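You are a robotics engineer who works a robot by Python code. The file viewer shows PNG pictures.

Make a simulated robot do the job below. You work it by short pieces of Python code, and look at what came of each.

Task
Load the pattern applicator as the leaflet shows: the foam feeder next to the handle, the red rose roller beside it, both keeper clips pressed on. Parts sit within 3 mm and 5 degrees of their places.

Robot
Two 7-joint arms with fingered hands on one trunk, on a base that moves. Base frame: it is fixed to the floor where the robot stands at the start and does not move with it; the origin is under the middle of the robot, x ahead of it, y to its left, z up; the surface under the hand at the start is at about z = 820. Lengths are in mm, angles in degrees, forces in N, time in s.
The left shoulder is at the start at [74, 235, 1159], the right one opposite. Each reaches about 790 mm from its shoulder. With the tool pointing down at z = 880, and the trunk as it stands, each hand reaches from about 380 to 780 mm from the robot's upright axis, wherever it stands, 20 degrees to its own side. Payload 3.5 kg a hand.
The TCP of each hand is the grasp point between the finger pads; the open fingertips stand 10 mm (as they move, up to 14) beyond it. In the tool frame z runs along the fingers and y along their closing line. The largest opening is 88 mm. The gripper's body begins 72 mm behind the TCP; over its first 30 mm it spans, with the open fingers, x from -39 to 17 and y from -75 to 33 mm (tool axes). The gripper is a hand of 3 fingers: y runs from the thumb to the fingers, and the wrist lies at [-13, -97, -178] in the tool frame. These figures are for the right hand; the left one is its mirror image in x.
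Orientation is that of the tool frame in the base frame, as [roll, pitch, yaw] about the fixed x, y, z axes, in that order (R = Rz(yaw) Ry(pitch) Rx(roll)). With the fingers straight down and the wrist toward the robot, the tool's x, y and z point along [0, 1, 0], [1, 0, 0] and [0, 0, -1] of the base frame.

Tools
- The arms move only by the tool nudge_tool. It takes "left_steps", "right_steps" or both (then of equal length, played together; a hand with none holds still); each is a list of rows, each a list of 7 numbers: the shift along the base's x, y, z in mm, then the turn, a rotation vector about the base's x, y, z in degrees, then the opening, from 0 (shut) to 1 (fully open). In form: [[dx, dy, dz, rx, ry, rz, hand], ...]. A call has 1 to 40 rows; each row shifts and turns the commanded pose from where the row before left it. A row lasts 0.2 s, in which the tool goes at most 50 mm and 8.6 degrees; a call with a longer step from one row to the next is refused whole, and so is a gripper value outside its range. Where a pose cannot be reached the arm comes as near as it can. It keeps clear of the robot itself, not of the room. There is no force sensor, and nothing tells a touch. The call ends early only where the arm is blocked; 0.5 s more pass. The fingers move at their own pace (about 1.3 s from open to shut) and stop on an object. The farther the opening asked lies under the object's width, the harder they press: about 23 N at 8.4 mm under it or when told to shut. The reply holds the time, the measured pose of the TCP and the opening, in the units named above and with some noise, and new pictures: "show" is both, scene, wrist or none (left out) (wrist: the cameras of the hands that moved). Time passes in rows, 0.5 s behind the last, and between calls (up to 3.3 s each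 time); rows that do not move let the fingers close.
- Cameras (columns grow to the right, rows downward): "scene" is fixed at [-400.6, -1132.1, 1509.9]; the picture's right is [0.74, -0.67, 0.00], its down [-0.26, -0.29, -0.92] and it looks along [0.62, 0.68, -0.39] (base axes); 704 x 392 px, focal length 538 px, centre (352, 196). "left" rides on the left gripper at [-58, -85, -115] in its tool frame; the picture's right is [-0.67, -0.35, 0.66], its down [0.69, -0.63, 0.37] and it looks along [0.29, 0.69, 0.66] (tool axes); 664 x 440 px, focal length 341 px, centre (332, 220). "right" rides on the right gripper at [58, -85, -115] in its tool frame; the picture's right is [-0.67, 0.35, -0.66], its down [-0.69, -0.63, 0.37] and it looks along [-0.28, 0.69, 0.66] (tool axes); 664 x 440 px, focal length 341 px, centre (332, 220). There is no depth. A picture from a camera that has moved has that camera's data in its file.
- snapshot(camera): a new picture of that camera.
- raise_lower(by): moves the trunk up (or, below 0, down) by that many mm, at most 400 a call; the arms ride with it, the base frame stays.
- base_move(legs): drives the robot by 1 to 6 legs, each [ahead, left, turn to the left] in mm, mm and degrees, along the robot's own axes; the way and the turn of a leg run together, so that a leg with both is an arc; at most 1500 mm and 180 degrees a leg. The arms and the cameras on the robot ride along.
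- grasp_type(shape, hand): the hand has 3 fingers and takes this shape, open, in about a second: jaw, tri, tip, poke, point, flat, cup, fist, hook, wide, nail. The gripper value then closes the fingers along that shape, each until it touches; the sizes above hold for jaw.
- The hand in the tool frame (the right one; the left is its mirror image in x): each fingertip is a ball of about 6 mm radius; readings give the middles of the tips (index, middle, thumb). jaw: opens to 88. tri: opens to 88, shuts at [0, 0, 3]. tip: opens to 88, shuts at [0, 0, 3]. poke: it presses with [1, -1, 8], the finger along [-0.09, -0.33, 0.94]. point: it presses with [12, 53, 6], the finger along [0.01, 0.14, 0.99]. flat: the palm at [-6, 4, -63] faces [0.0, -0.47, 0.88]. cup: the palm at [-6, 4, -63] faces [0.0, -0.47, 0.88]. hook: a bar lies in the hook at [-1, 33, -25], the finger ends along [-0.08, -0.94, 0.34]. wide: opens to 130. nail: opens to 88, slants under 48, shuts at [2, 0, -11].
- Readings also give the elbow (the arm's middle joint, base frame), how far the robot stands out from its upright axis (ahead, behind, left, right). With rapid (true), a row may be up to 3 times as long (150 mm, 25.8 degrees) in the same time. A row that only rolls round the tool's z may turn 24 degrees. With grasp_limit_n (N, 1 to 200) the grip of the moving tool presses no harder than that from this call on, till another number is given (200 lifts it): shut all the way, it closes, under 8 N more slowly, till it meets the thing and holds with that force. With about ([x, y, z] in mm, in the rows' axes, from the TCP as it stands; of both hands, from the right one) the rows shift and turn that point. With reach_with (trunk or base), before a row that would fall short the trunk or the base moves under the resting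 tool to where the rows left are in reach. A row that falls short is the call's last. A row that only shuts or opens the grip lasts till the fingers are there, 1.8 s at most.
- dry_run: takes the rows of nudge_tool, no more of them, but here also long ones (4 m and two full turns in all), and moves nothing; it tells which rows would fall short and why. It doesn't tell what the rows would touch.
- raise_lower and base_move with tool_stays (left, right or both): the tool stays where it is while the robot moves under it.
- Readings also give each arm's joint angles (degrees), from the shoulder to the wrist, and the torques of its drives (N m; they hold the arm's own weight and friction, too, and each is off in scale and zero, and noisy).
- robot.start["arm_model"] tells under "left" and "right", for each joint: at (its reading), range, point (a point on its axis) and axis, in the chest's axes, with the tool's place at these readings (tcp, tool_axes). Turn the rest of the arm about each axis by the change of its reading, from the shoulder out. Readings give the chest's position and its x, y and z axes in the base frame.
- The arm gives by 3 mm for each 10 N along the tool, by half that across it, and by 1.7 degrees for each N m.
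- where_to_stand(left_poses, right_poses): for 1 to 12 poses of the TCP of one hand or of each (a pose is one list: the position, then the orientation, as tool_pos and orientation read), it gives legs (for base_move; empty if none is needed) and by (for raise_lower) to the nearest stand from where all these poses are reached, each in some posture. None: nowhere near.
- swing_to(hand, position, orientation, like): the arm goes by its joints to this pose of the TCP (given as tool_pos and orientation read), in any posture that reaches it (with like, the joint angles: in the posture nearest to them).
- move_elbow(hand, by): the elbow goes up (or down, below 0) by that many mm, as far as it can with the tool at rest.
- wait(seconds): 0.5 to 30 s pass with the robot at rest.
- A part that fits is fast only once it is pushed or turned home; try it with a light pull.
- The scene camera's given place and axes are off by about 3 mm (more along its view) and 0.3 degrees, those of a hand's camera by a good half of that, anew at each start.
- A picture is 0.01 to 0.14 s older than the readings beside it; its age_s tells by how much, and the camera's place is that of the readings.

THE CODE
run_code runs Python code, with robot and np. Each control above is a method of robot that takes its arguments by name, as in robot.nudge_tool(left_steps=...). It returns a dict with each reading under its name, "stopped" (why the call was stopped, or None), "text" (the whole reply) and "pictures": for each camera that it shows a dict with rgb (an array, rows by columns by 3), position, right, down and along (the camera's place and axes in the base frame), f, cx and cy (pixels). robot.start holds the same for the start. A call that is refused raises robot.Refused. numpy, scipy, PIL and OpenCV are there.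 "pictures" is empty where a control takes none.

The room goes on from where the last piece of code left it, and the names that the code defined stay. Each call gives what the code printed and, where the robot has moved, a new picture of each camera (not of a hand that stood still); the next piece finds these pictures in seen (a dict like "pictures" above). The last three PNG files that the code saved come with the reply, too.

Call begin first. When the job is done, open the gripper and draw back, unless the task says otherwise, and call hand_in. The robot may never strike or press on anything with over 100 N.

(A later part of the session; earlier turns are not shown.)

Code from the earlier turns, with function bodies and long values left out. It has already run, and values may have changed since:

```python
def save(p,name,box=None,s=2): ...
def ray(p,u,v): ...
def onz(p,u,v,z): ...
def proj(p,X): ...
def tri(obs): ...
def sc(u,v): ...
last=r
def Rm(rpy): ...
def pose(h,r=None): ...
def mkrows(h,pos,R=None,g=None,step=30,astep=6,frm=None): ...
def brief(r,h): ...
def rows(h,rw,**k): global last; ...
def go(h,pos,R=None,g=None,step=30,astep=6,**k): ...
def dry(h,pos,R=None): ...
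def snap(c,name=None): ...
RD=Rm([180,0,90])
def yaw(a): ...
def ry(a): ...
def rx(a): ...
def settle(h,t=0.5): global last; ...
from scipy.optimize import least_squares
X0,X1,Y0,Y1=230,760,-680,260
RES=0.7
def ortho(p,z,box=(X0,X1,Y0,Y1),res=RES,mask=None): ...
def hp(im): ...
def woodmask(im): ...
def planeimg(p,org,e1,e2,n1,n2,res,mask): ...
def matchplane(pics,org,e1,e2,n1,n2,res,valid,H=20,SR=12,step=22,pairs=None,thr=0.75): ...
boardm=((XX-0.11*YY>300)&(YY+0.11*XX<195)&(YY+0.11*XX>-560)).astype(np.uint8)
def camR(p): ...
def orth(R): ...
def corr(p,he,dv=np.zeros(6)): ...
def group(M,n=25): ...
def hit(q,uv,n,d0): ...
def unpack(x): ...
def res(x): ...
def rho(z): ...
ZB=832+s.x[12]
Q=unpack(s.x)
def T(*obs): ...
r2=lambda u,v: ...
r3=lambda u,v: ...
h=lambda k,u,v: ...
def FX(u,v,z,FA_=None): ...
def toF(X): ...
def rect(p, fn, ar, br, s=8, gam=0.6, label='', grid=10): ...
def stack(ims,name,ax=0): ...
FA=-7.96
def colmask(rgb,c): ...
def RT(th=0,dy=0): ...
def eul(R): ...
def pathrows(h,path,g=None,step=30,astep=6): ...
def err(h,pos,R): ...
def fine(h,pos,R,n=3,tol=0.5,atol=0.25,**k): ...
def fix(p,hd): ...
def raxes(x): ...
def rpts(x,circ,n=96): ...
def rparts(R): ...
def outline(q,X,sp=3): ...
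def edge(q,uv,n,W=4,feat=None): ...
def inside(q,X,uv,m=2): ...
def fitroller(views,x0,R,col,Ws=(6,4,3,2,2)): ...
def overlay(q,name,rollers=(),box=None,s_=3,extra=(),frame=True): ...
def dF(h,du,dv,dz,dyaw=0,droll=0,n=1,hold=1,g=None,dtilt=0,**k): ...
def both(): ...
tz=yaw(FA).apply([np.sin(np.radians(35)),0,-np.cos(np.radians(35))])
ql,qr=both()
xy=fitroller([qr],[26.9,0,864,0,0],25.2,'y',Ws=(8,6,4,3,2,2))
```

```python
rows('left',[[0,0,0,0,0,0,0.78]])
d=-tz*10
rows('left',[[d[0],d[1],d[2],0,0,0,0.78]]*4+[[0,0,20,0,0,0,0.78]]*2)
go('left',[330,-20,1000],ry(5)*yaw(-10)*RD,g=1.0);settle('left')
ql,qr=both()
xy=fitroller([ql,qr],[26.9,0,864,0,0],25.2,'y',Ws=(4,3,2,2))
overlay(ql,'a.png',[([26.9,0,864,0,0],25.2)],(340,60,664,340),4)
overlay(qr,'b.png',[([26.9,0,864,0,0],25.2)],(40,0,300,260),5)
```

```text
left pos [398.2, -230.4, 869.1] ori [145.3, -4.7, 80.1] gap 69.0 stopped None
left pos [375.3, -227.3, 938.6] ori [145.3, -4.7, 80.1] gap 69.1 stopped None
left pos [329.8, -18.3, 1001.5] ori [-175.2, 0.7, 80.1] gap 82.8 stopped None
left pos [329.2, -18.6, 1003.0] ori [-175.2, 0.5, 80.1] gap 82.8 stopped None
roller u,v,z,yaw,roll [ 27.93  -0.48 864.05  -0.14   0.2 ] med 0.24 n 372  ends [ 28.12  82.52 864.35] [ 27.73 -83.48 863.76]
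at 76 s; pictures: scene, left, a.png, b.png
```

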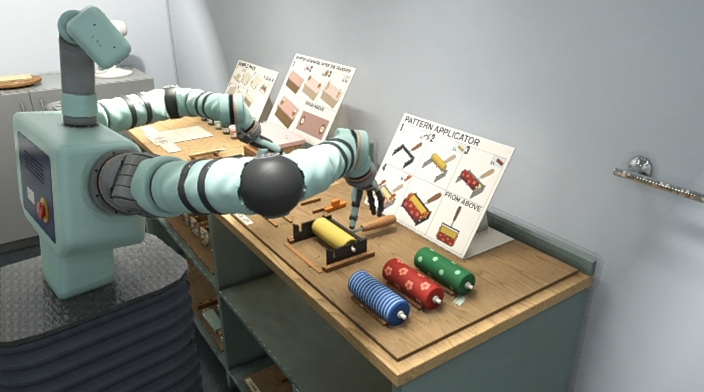

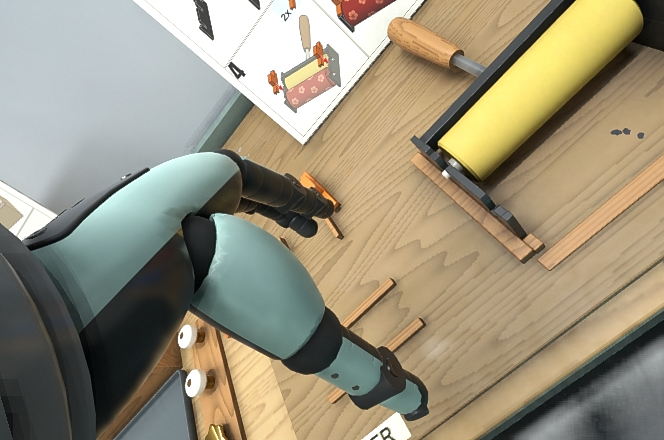

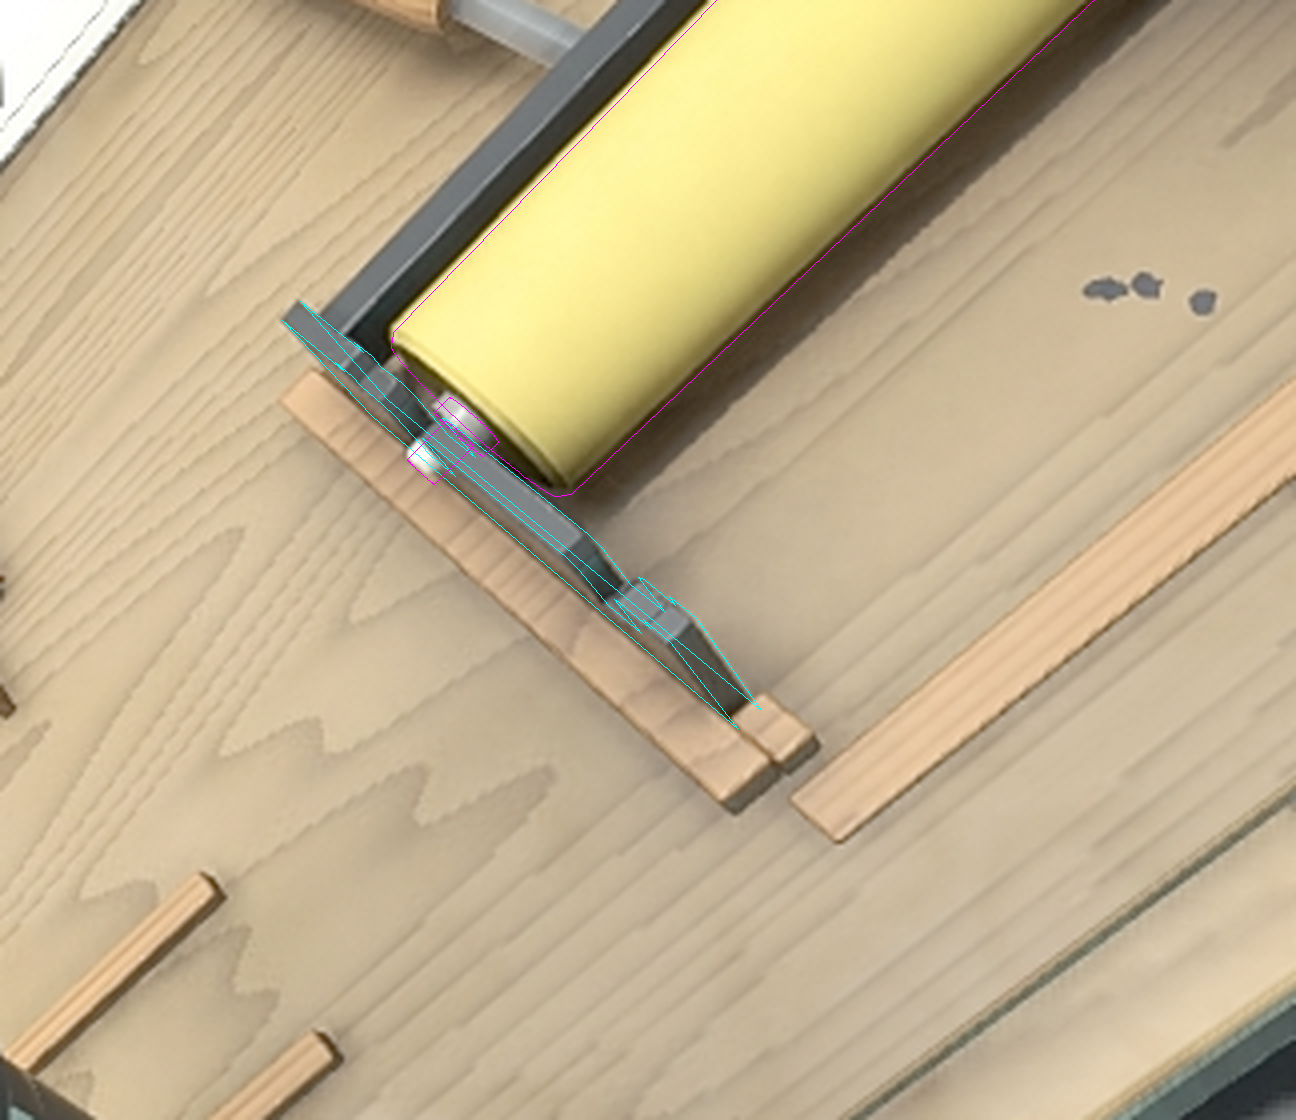

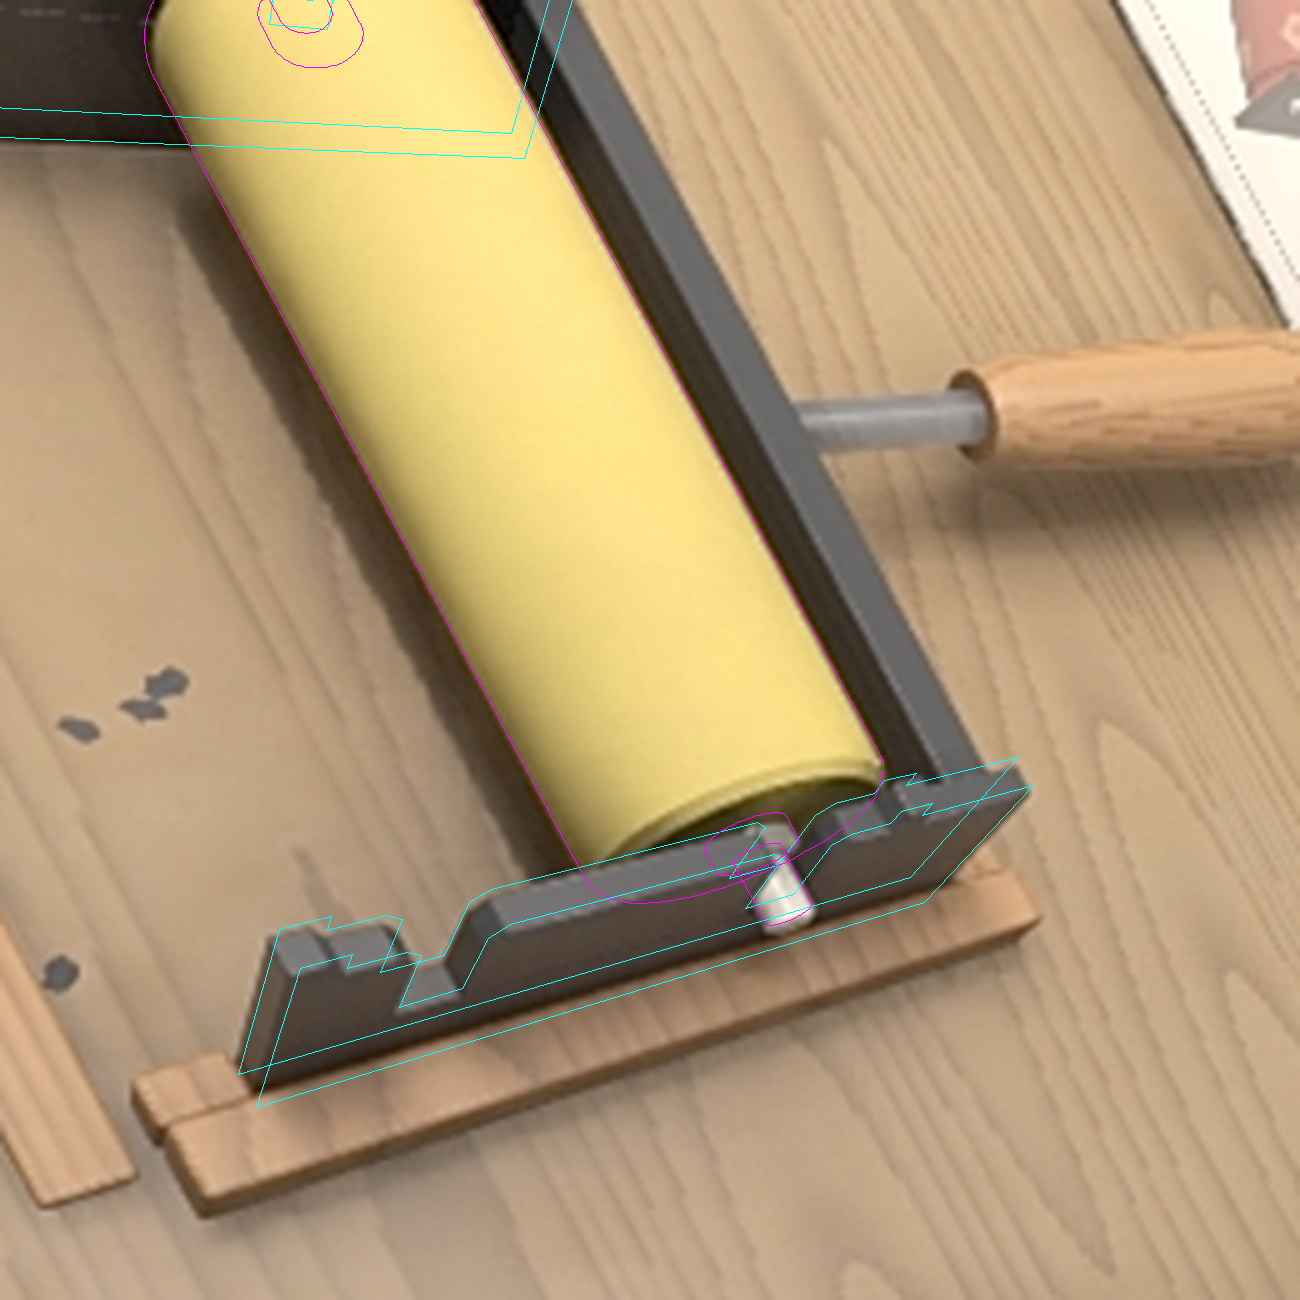

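```python
Q['l12']=ql;Q['r13']=qr
go('right',FX(51,-278.7,960),RT(0),g=0.84);settle('right')
qr=fix(snap('right'),'r')
xr=fitroller([qr,Q['r8'],Q['r7']],[51,-280,861,0,0],28.2,'r',Ws=(4,3,2,2))
go('right',FX(51,-278.7,905),RT(0),step=15)
print(toF(pose('right')[0]),last['right_fingertips'])
overlay(qr,'a.png',[(xr,28.2)],None,2)
```

```text
right pos [386.2, -467.7, 958.9] ori [-179.5, -0.4, 82.3] gap 73.6 stopped None
right pos [386.2, -467.7, 958.4] ori [-179.6, -0.3, 82.4] gap 73.6 stopped None
roller u,v,z,yaw,roll [  51.49 -279.81  858.83   -0.16   -0.44] med 0.34 n 660  ends [  51.73 -196.81  858.2 ] [  51.25 -362.81  859.47]
right pos [387.0, -466.5, 906.3] ori [179.8, 0.2, 81.8] gap 73.6 stopped None
[  50.54 -278.44  906.3 ] [[4.7, 43.1, 3.0], [-8.9, 43.4, 3.3], [-0.8, -44.1, 2.8]]
at 79 s; pictures: scene, right, a.png
```

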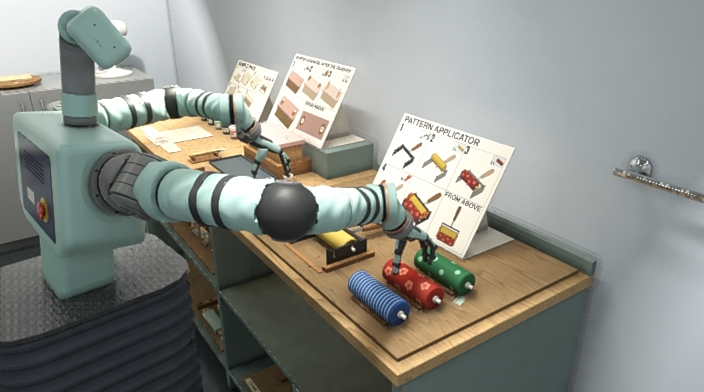

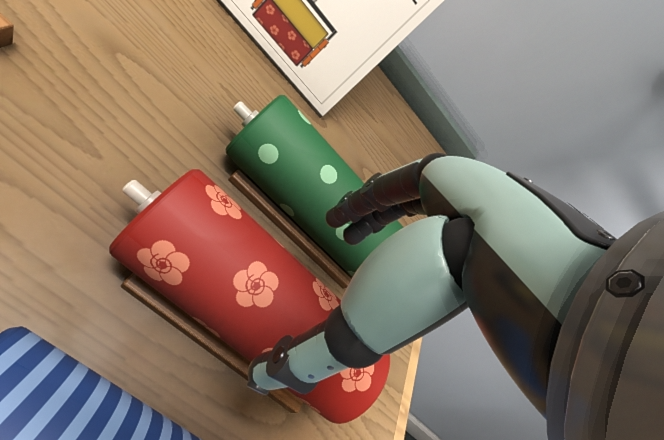

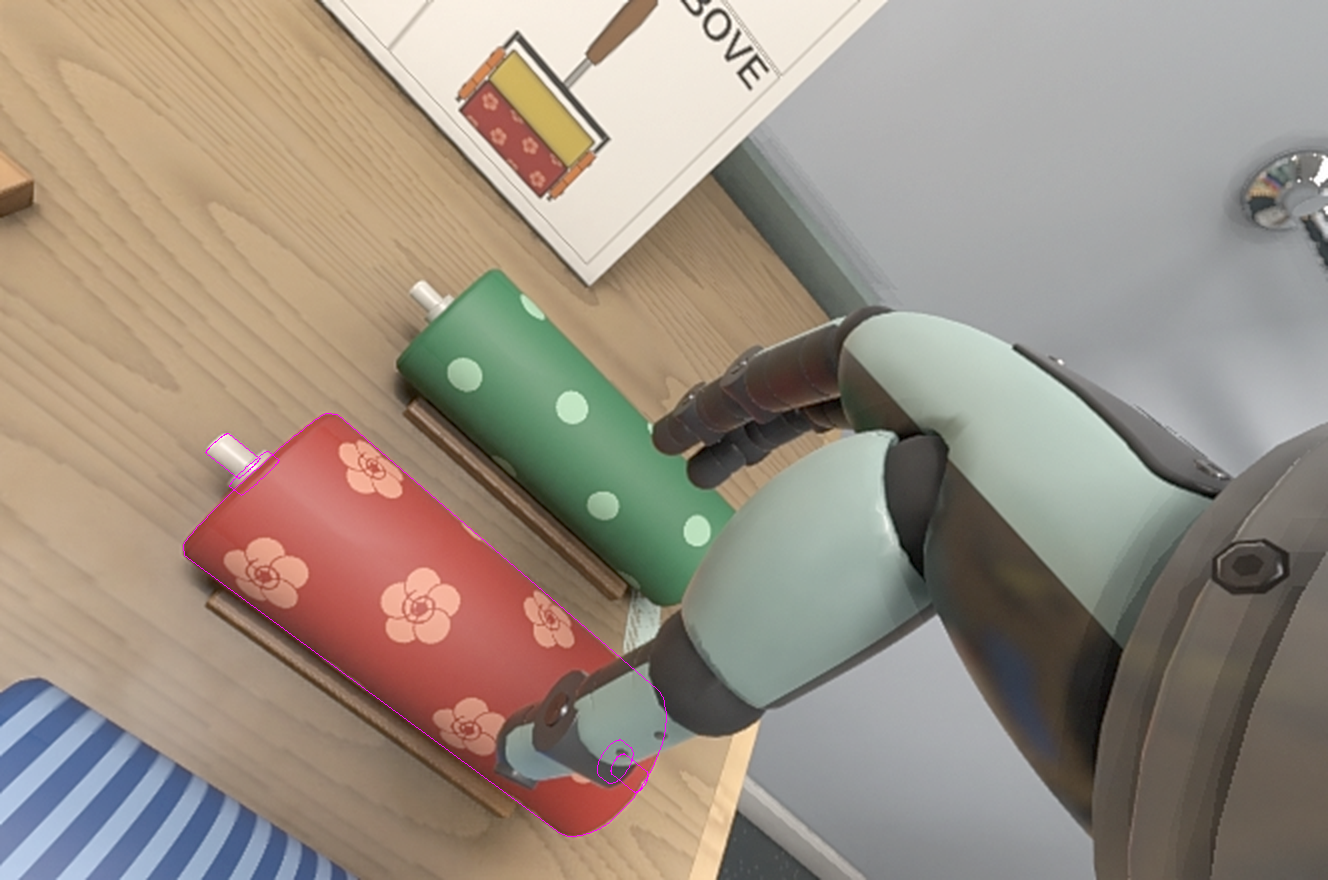

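```python
go('right',FX(51.3,-278.6,856),RT(0),step=12);fine('right',FX(51.3,-278.6,856),RT(0),n=1)
qr=fix(snap('right'),'r')
for R_ in (27.6,28,28.4): xr=fitroller([qr],[51,-280,860,0,0],R_,'r',Ws=(4,3,2,2))
def inhand(h,x):
    p,R=pose(h);c,a,_,_=raxes(x);print('  in hand',R.inv().apply(c-p),R.inv().apply(a)*57.3,'tips',last[h+'_fingertips'])
rows('right',[[0,0,0,0,0,0,0.70]])
rows('right',[[0,0,0,0,0,0,0.0],[0,0,0,0,0,0,0.0]],grasp_limit_n=12)
xr=fitroller([fix(snap('right'),'r')],xr,28,'r');inhand('right',xr)
rows('right',[[0,0,4,0,0,0,0]]*2)
xr=fitroller([fix(snap('right'),'r')],xr+[0,0,8,0,0],28,'r');inhand('right',xr)
for i in range(3):
    settle('right',3);xr=fitroller([fix(snap('right'),'r')],xr,28,'r');inhand('right',xr)
overlay(fix(snap('right'),'r'),'a.png',[(xr,28)],None,2)
```

```text
right pos [389.3, -466.2, 853.0] ori [179.9, -0.1, 81.9] gap 73.6 stopped None
right pos [387.3, -466.9, 856.2] ori [179.9, 0.0, 82.4] gap 73.6 stopped None
err [ 0.43  0.14 -0.2 ] [ 0.01  0.1  -0.36]
roller u,v,z,yaw,roll [  51.73 -280.66  859.61   -0.46   -0.27] med 0.34 n 223  ends [  52.39 -197.66  859.22] [  51.07 -363.65  859.99]
roller u,v,z,yaw,roll [  51.58 -280.67  859.28   -0.05   -0.16] med 0.2 n 231  ends [  51.65 -197.67  859.05] [  51.5  -363.67  859.51]
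roller u,v,z,yaw,roll [  52.02 -280.67  858.6    -0.26   -0.35] med 0.27 n 230  ends [  52.4  -197.67  858.08] [  51.64 -363.66  859.11]
right pos [387.2, -466.8, 856.1] ori [179.9, 0.0, 82.4] gap 57.8 stopped None
right pos [387.1, -466.9, 855.8] ori [179.9, 0.0, 82.4] gap 49.1 stopped None
roller u,v,z,yaw,roll [  50.02 -280.62  859.36    0.08   -0.05] med 0.31 n 246  ends [  49.91 -197.62  859.28] [  50.13 -363.62  859.44]
  in hand [-1.79 -0.68 -3.56] [57.3   0.28  0.05] tips [[4.5, 31.6, 2.7], [-9.3, 31.3, 3.2], [-0.3, -30.7, 2.2]]
right pos [385.3, -467.3, 866.1] ori [179.9, 0.0, 82.4] gap 49.1 stopped None
roller u,v,z,yaw,roll [  49.66 -281.39  868.08    0.1     0.42] med 0.41 n 255  ends [  49.51 -198.4   868.69] [  49.8  -364.39  867.47]
  in hand [-1.93  0.68 -1.98] [57.3   0.26 -0.42] tips [[4.5, 31.6, 2.7], [-9.3, 31.3, 3.2], [-0.7, -31.0, 3.0]]
right pos [385.3, -467.4, 866.1] ori [179.9, 0.0, 82.4] gap 49.1 stopped None
roller u,v,z,yaw,roll [  49.67 -281.49  868.01    0.16    0.47] med 0.41 n 258  ends [  49.45 -198.49  868.7 ] [  49.9  -364.49  867.32]
  in hand [-1.93  0.69 -1.91] [57.3   0.2  -0.47] tips [[4.5, 31.6, 2.7], [-9.3, 31.3, 3.2], [-0.7, -31.0, 3.0]]
right pos [385.3, -467.4, 866.1] ori [179.9, 0.0, 82.4] gap 49.1 stopped None
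roller u,v,z,yaw,roll [  49.76 -281.48  867.97    0.09    0.42] med 0.38 n 255  ends [  49.62 -198.48  868.57] [  49.89 -364.48  867.36]
  in hand [-1.91  0.77 -1.87] [57.3   0.27 -0.42] tips [[4.5, 31.6, 2.7], [-9.3, 31.3, 3.2], [-0.7, -31.0, 3.0]]
right pos [385.3, -467.4, 866.1] ori [179.9, 0.0, 82.4] gap 49.1 stopped None
roller u,v,z,yaw,roll [  49.64 -281.47  867.97    0.12    0.48] med 0.39 n 256  ends [  49.46 -198.47  868.67] [  49.82 -364.47  867.27]
  in hand [-1.9   0.65 -1.87] [57.3   0.24 -0.48] tips [[4.5, 31.6, 2.7], [-9.3, 31.3, 3.2], [-0.4, -33.0, 2.6]]
at 93 s; pictures: scene, right, a.png
```

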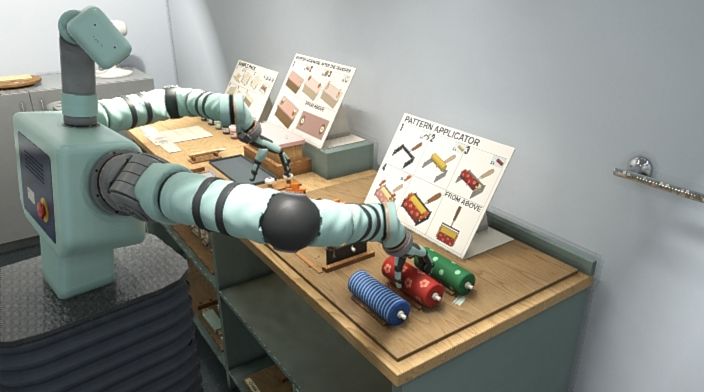

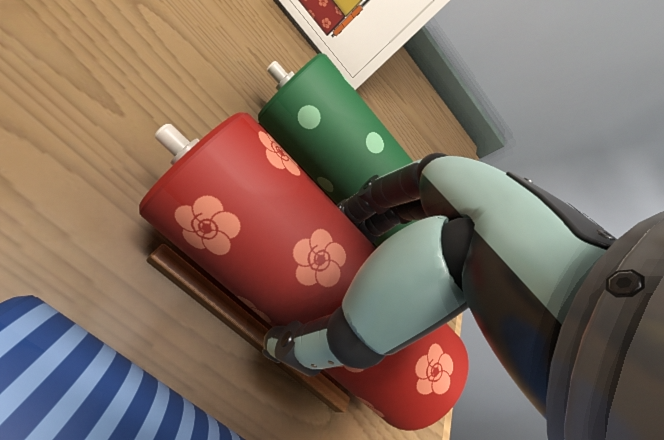

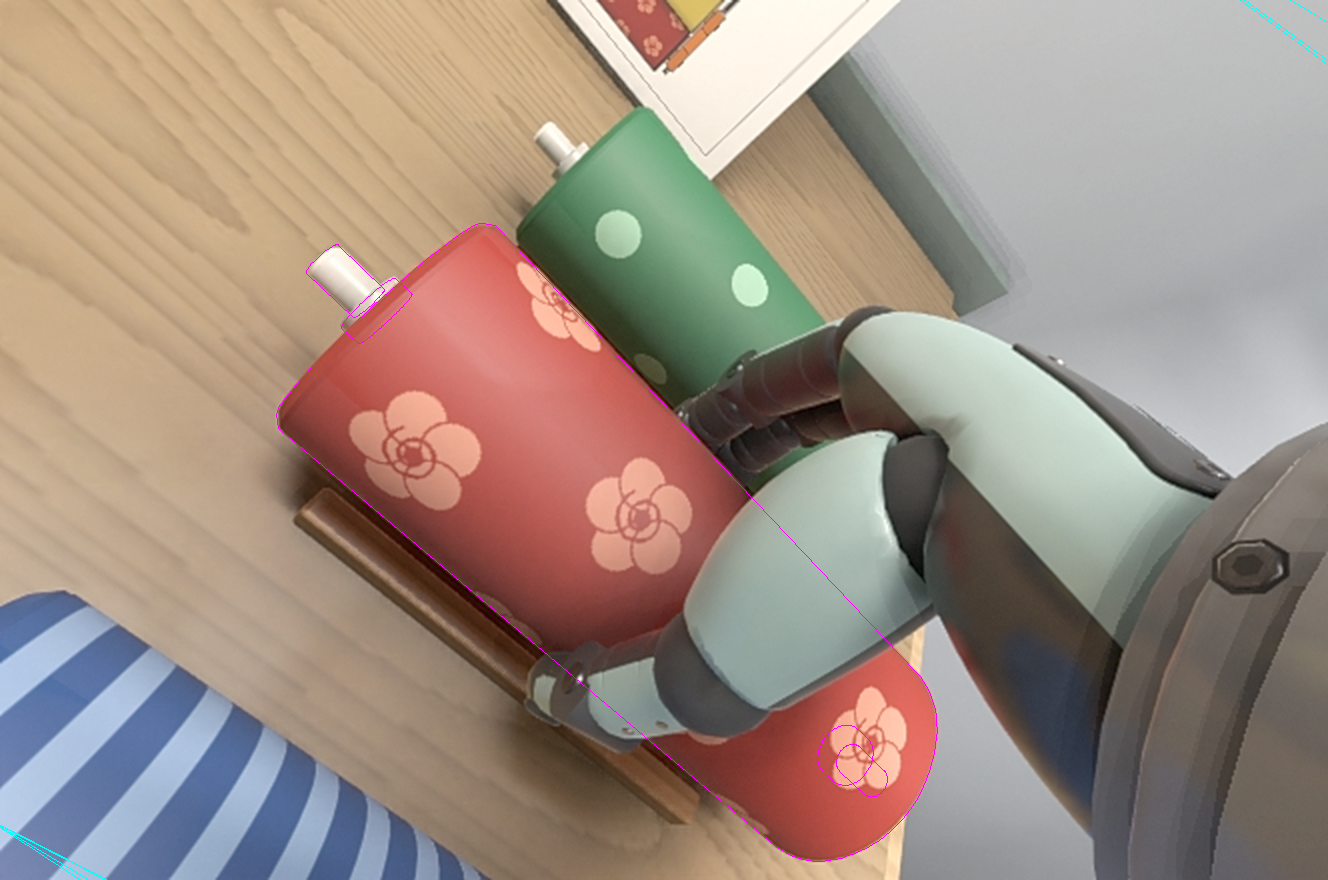

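```python
def held(h,x_prev,pose_prev):
    # predicted roller parameters if rigidly held
    p0,R0=pose_prev;p1,R1=pose(h);c,a,_,_=raxes(x_prev);dR=R1*R0.inv()
    c=p1+dR.apply(c-p0);a=yaw(-FA).apply(dR.apply(a))
    return np.r_[toF(c),np.degrees(np.arctan2(-a[0],a[1])),np.degrees(np.arcsin(a[2]))]
PP=pose('right')
print(robot.dry_run(right_steps=pathrows('right',[(FX(50,-279,935),RT(0)),(FX(40,-260,940),RT(38)),(FX(-26.9,2,940),RT(38)),(FX(-26.9,2,868),RT(38))]))['text'])
go('right',FX(50,-279,935),RT(0),step=12)
go('right',FX(40,-262,938),RT(38),astep=3.5)
xr=fitroller([fix(snap('right'),'r')],held('right',xr,PP),28,'r');inhand('right',xr);PP=pose('right')
settle('right',2)
xr=fitroller([fix(snap('right'),'r')],held('right',xr,PP),28,'r');inhand('right',xr);PP=pose('right')
```

```text
every row is in reach
right fingertips at the last pose, as now bent (base frame): [[378.0, -177.0, 885.0], [376.0, -190.0, 885.0], [329.0, -174.0, 846.0]]
right pos [388.2, -466.9, 933.6] ori [180.0, -0.1, 81.9] gap 49.1 stopped None
right pos [379.1, -448.7, 939.3] ori [142.3, 0.0, 81.8] gap 49.4 stopped None
roller u,v,z,yaw,roll [  37.85 -264.11  941.69    0.18    0.35] med 0.17 n 215  ends [  37.58 -181.11  942.2 ] [  38.11 -347.1   941.18]
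  in hand [-2.21 -0.43 -3.35] [57.3  -0.12 -0.54] tips [[5.4, 29.7, 3.1], [-9.3, 31.3, 3.2], [-0.5, -32.6, 1.7]]
right pos [378.6, -449.9, 937.7] ori [142.4, 0.0, 81.8] gap 48.5 stopped None
roller u,v,z,yaw,roll [  36.59 -265.46  939.13    0.22    2.46] med 0.17 n 211  ends [  36.26 -182.53  942.69] [  36.91 -348.38  935.57]
  in hand [-2.31 -1.76 -3.16] [57.25  1.13 -2.23] tips [[5.4, 29.7, 3.1], [-9.5, 30.9, 4.1], [0.7, -32.0, 3.6]]
at 100 s; pictures: scene, right
```

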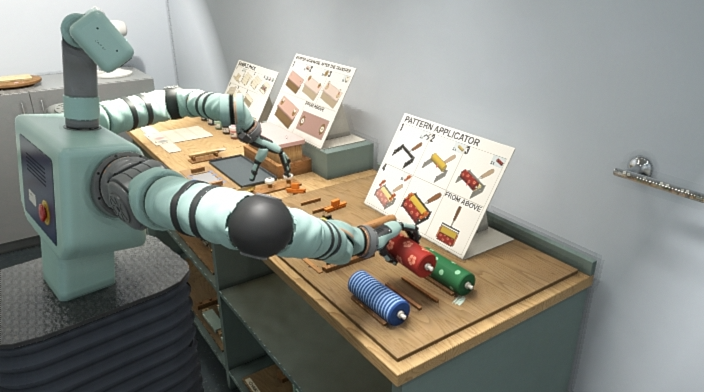

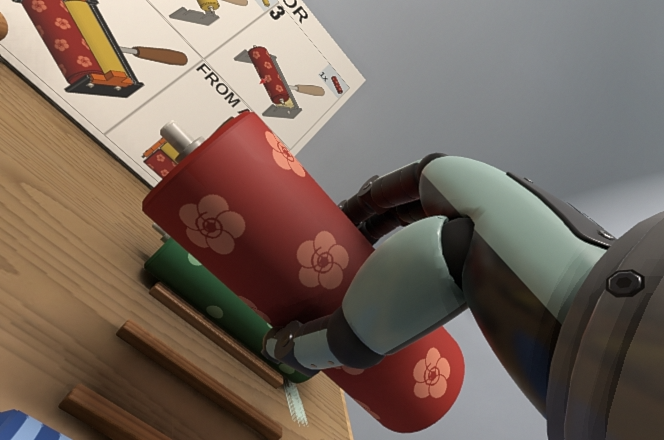

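```python
def chk(h='right',R=28,col='r',show=None):
    global xr,PP
    q=fix(snap(h),h)
    xr=fitroller([q],held(h,xr,PP),R,col);inhand(h,xr);PP=pose(h)
    p,Rt=pose(h);c,a,_,_=raxes(xr)
    if show: overlay(q,show,[(xr,R)],(100,60,520,440),3)
    return Rt.inv().apply(c-p),Rt.inv().apply(a)*57.3
c0,a0_=chk()
for i in range(3):
    settle('right',0.5);c1,a1=chk(show='a.png')
    if c1[2]>-0.5 or abs(a1-a0_).max()>3:
        print('slipping');break
```

```text
roller u,v,z,yaw,roll [  36.53 -265.46  939.16    0.28    2.49] med 0.18 n 212  ends [  36.13 -182.54  942.76] [  36.93 -348.38  935.55]
  in hand [-2.31 -1.79 -3.22] [57.24  1.11 -2.29] tips [[5.4, 29.7, 3.1], [-9.5, 30.9, 4.1], [0.7, -32.0, 3.6]]
right pos [378.5, -449.9, 937.7] ori [142.4, 0.0, 81.8] gap 48.5 stopped None
roller u,v,z,yaw,roll [  36.78 -265.52  939.03    0.14    2.33] med 0.16 n 209  ends [  36.58 -182.59  942.4 ] [  36.97 -348.46  935.66]
  in hand [-2.36 -1.59 -2.9 ] [57.25  1.12 -2.07] tips [[5.4, 29.7, 3.1], [-9.5, 30.9, 4.1], [0.7, -32.0, 3.6]]
right pos [378.5, -449.9, 937.7] ori [142.4, 0.0, 81.8] gap 48.5 stopped None
roller u,v,z,yaw,roll [  36.71 -265.52  939.06    0.18    2.36] med 0.17 n 211  ends [  36.45 -182.59  942.47] [  36.98 -348.44  935.65]
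  in hand [-2.35 -1.62 -2.97] [57.25  1.1  -2.12] tips [[5.4, 29.7, 3.1], [-9.5, 30.9, 4.1], [0.7, -32.0, 3.6]]
right pos [378.6, -449.9, 937.7] ori [142.4, 0.0, 81.8] gap 48.5 stopped None
roller u,v,z,yaw,roll [  36.56 -265.51  939.16    0.33    2.42] med 0.18 n 213  ends [  36.07 -182.58  942.67] [  37.04 -348.43  935.64]
  in hand [-2.36 -1.77 -3.2 ] [57.25  1.02 -2.27] tips [[5.4, 29.7, 3.1], [-9.5, 30.9, 4.1], [0.7, -32.0, 3.6]]
at 101 s; pictures: scene, a.png
```

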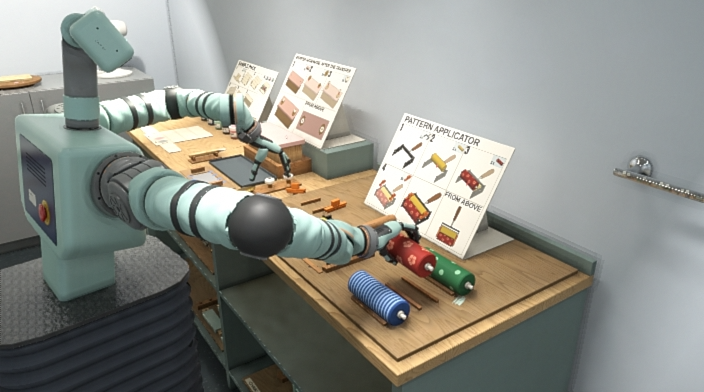

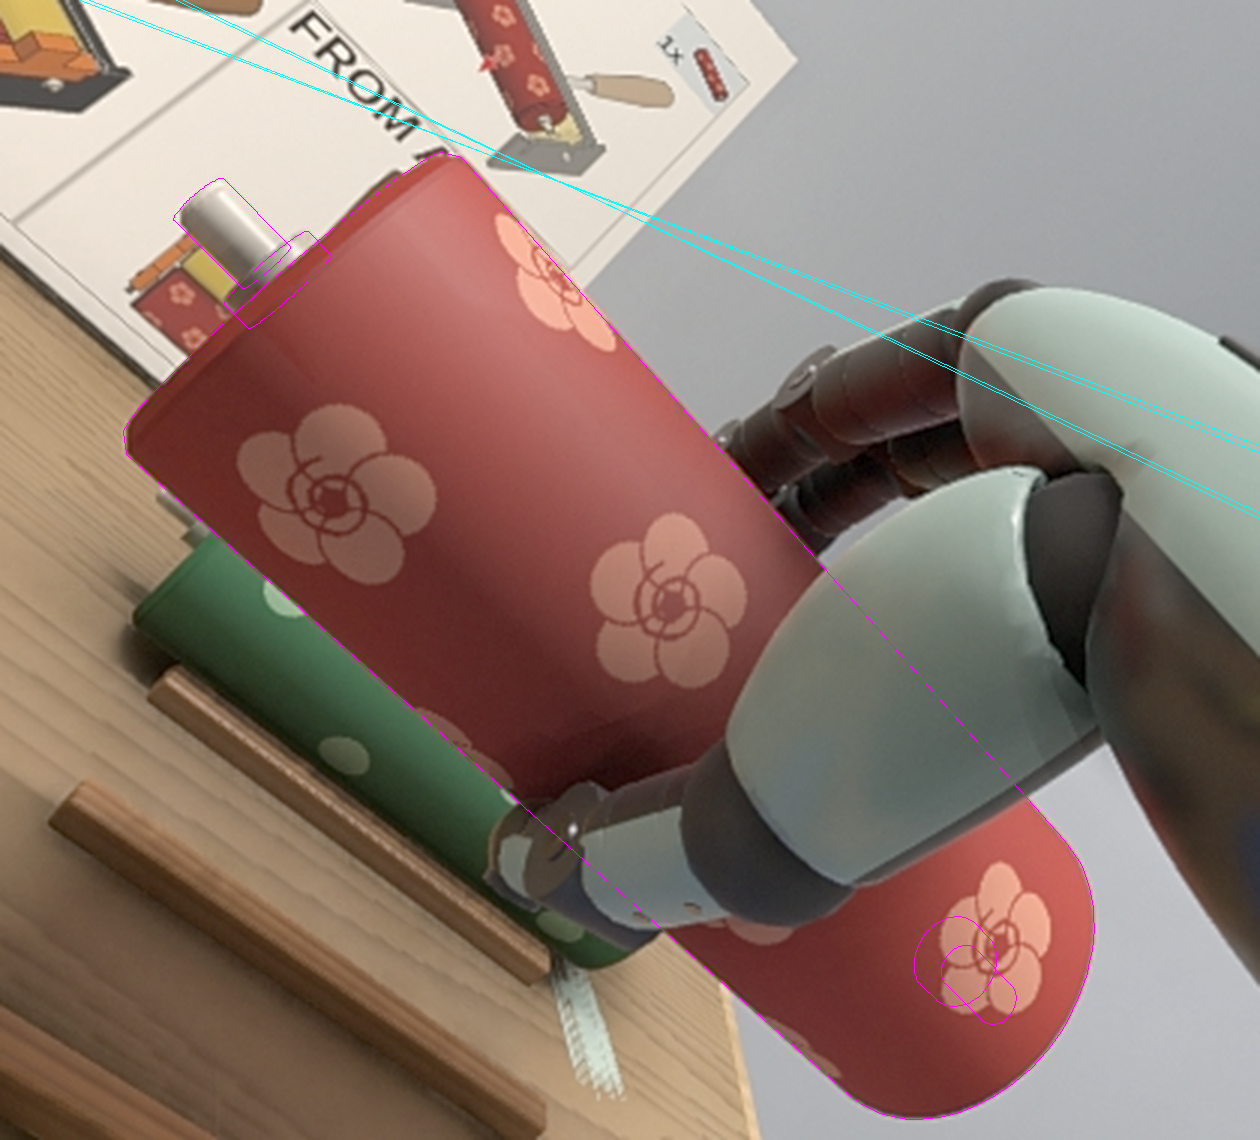

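```python
REF=['r2','r3','r10','r11','l7','l8','l6','r5','l2','l4','l3','r9']
def refine(q,h,verbose=True):
    k=h[0]+'X';pics={k:q};pics.update({r_:Q[r_] for r_ in REF})
    M=matchplane(pics,np.array([X1,Y1,ZB]),np.array([-1.,0,0]),np.array([0,-1.,0]),757,1342,RES,lambda im:woodmask(im)*boardm,step=30,thr=0.8,pairs=lambda a,b:a==k)
    if len(M)<15: print('few matches',len(M));return q
    Xs=np.array([onz(Q[b],*ub,ZB) for a,b,ua,ub in M]);U=np.array([ua for a,b,ua,ub in M])
    f=lambda d:np.r_[((proj(corr(q,np.zeros(6),d),Xs)-U)/0.5).ravel(),d/[.7,.7,.7,.12,.12,.12]]
    so=least_squares(f,np.zeros(6),loss='soft_l1')
    if verbose: print('refine',len(M),so.x,np.median(abs(so.fun))*.5)
    return corr(q,np.zeros(6),so.x)
Q['l12']=refine(Q['l12'],'l');Q['r13']=refine(Q['r13'],'r')
stack([rect(Q['l12'],lambda a,b:FX(a,b,882),(-60,80),(98,68),label='L'),rect(Q['r2'],lambda a,b:FX(a,b,882),(-60,80),(98,68),label='L old'),rect(Q['r13'],lambda a,b:FX(a,b,882),(-60,80),(-68,-98),label='R'),rect(Q['r6b'],lambda a,b:FX(a,b,882),(-60,80),(-68,-98),label='R old')],'b.png')
fitroller([Q['l12'],Q['r13']],[26.9,0,864,0,0],25.2,'y',Ws=(4,3,2,2))
go('right',FX(-25.5,2,932),yaw(FA)*rx(-2.3)*yaw(-FA)*RT(38),step=18);settle('right')
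chk(show='a.png')
```

```text
refine 334 [-0.19 -0.15 -0.93  0.02 -0.05 -0.03] 0.06532788927783884
refine 198 [ 0.52  0.74 -0.1   0.06 -0.03 -0.03] 0.07168539329792623
roller u,v,z,yaw,roll [ 27.89  -0.06 863.38  -0.61  -0.55] med 0.13 n 363  ends [ 28.77  82.93 862.58] [ 27.01 -83.05 864.18]
right pos [350.1, -176.8, 932.6] ori [141.9, 2.4, 82.1] gap 48.4 stopped None
right pos [350.2, -176.8, 932.6] ori [141.9, 2.4, 82.2] gap 48.4 stopped None
roller u,v,z,yaw,roll [-29.77   2.02 933.81   0.51   0.25] med 0.16 n 240  ends [-30.51  85.02 934.17] [-29.04 -80.97 933.45]
  in hand [-1.39 -2.24 -3.22] [57.24  1.36 -2.3 ] tips [[5.4, 29.7, 3.1], [-10.2, 30.1, 3.5], [0.7, -32.0, 3.6]]
at 105 s; pictures: scene, right, b.png, a.png
```

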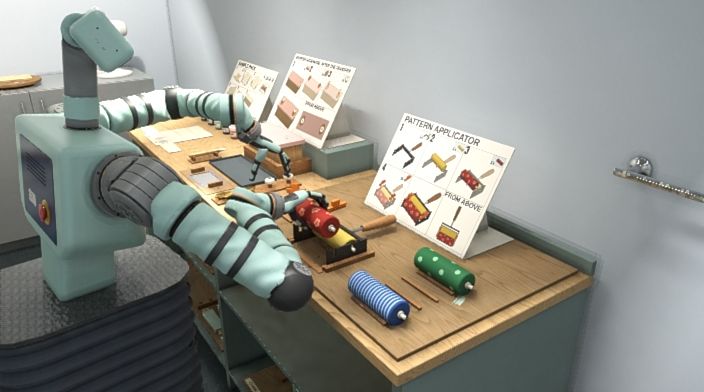

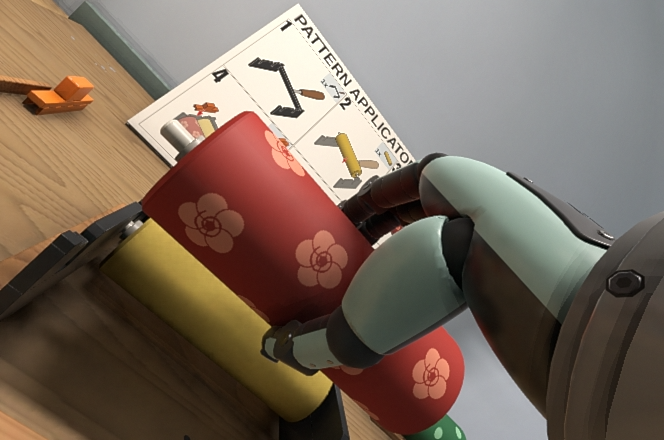

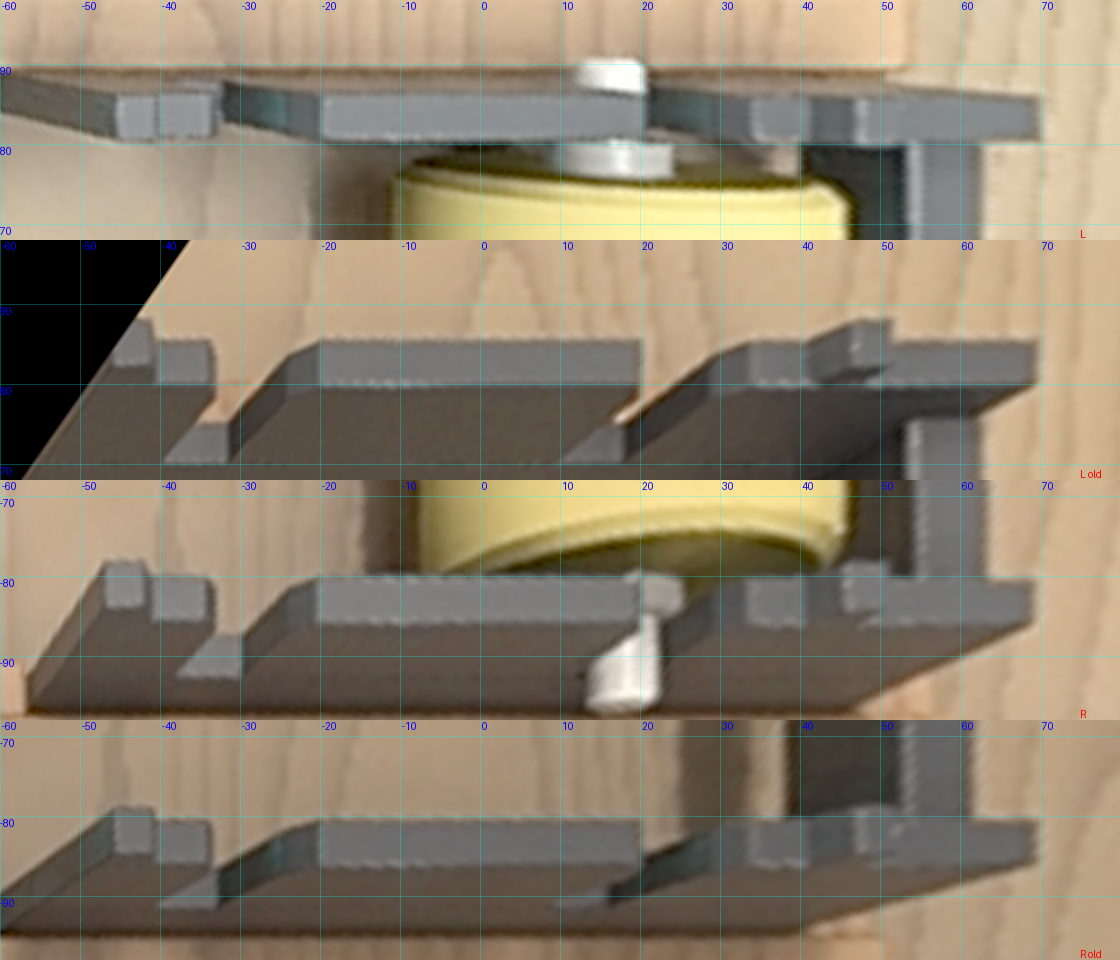

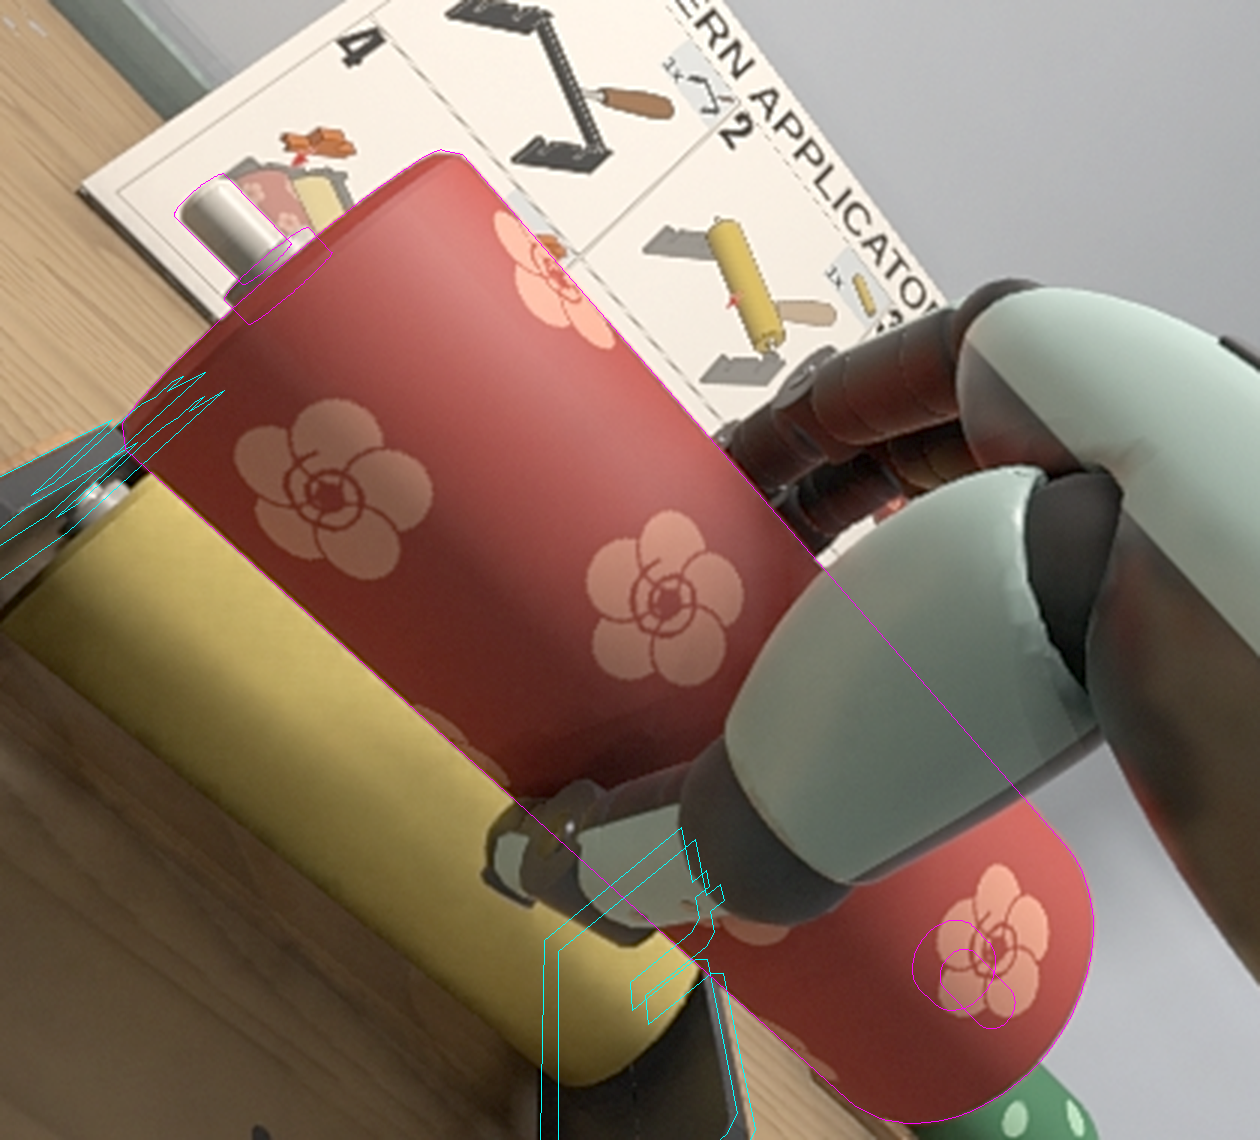

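```python
print(last['right_elbow'],last['right_joint angles'],last['left_elbow'])
ql=refine(fix(snap('left'),'l'),'l');qr=fix(snap('right'),'r')
x2=fitroller([ql,qr],xr,28,'r');fitroller([ql],xr,28,'r')
overlay(ql,'a.png',[(x2,28)],(340,0,664,340),4)
```

```text
[82.6, -433.6, 964.9] [38.4, 49.1, -50.8, 135.0, 15.8, -110.0, 109.7] [229.5, 294.2, 1161.4]
refine 300 [ 0.02 -1.09 -1.87 -0.   -0.03  0.04] 0.0736489857965239
roller u,v,z,yaw,roll [-29.1    1.99 933.63  -0.12   0.11] med 0.35 n 389  ends [-28.93  84.99 933.79] [-29.27 -81.01 933.48]
roller u,v,z,yaw,roll [-29.6    2.17 935.38   0.76   1.05] med 0.16 n 152  ends [-30.71  85.15 936.9 ] [-28.5  -80.81 933.85]
at 105 s; pictures: a.png
```

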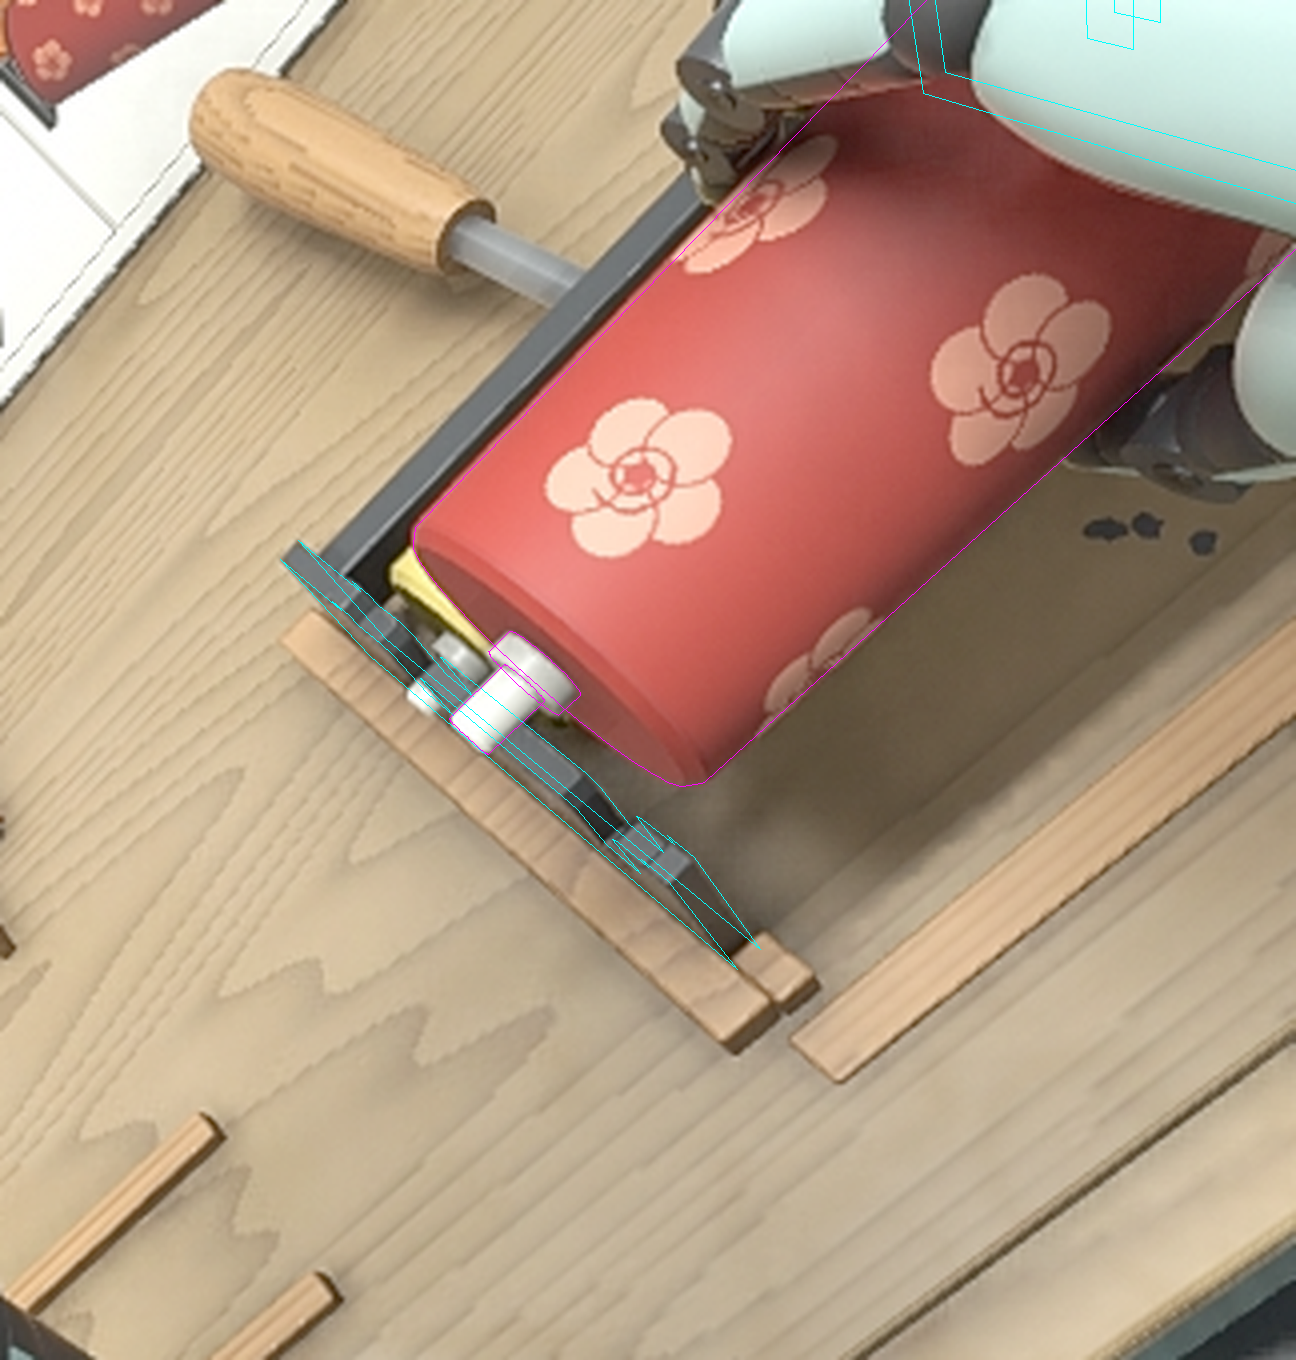

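```python
def look(show=True):
    global xr,PP,ql,qr
    ql=refine(fix(snap('left'),'l'),'l');qr=fix(snap('right'),'r')
    x0=held('right',xr,PP);PP=pose('right')
    x1=fitroller([qr],x0,28,'r');inhand('right',x1)
    xr=fitroller([ql,qr],x1,28,'r')
    if show:
        overlay(ql,'a.png',[(xr,28)],(380,60,580,260),6);overlay(qr,'b.png',[(xr,28)],(40,60,340,300),4)
dF('right',2.4,-1.8,-39,n=6,hold=2);look()
```

```text
right pos [351.6, -179.5, 893.6] ori [141.9, 2.4, 82.2] gap 48.7 stopped None
  F: [-24.27   0.89 893.6 ]
refine 315 [ 0.03 -1.02 -2.02 -0.01 -0.05  0.03] 0.07611180370663817
roller u,v,z,yaw,roll [-27.49  -1.45 895.14   1.26  -0.57] med 0.3 n 233  ends [-29.31  81.53 894.31] [-25.66 -84.42 895.97]
  in hand [-2.39 -1.65 -3.13] [57.26  0.26 -2.12] tips [[5.4, 29.7, 3.1], [-9.5, 30.3, 3.9], [0.3, -33.1, 3.1]]
roller u,v,z,yaw,roll [-26.87  -1.44 895.1    0.71  -0.62] med 0.29 n 353  ends [-27.9   81.55 894.2 ] [-25.84 -84.43 896.  ]
at 107 s; pictures: scene, right, a.png, b.png
```

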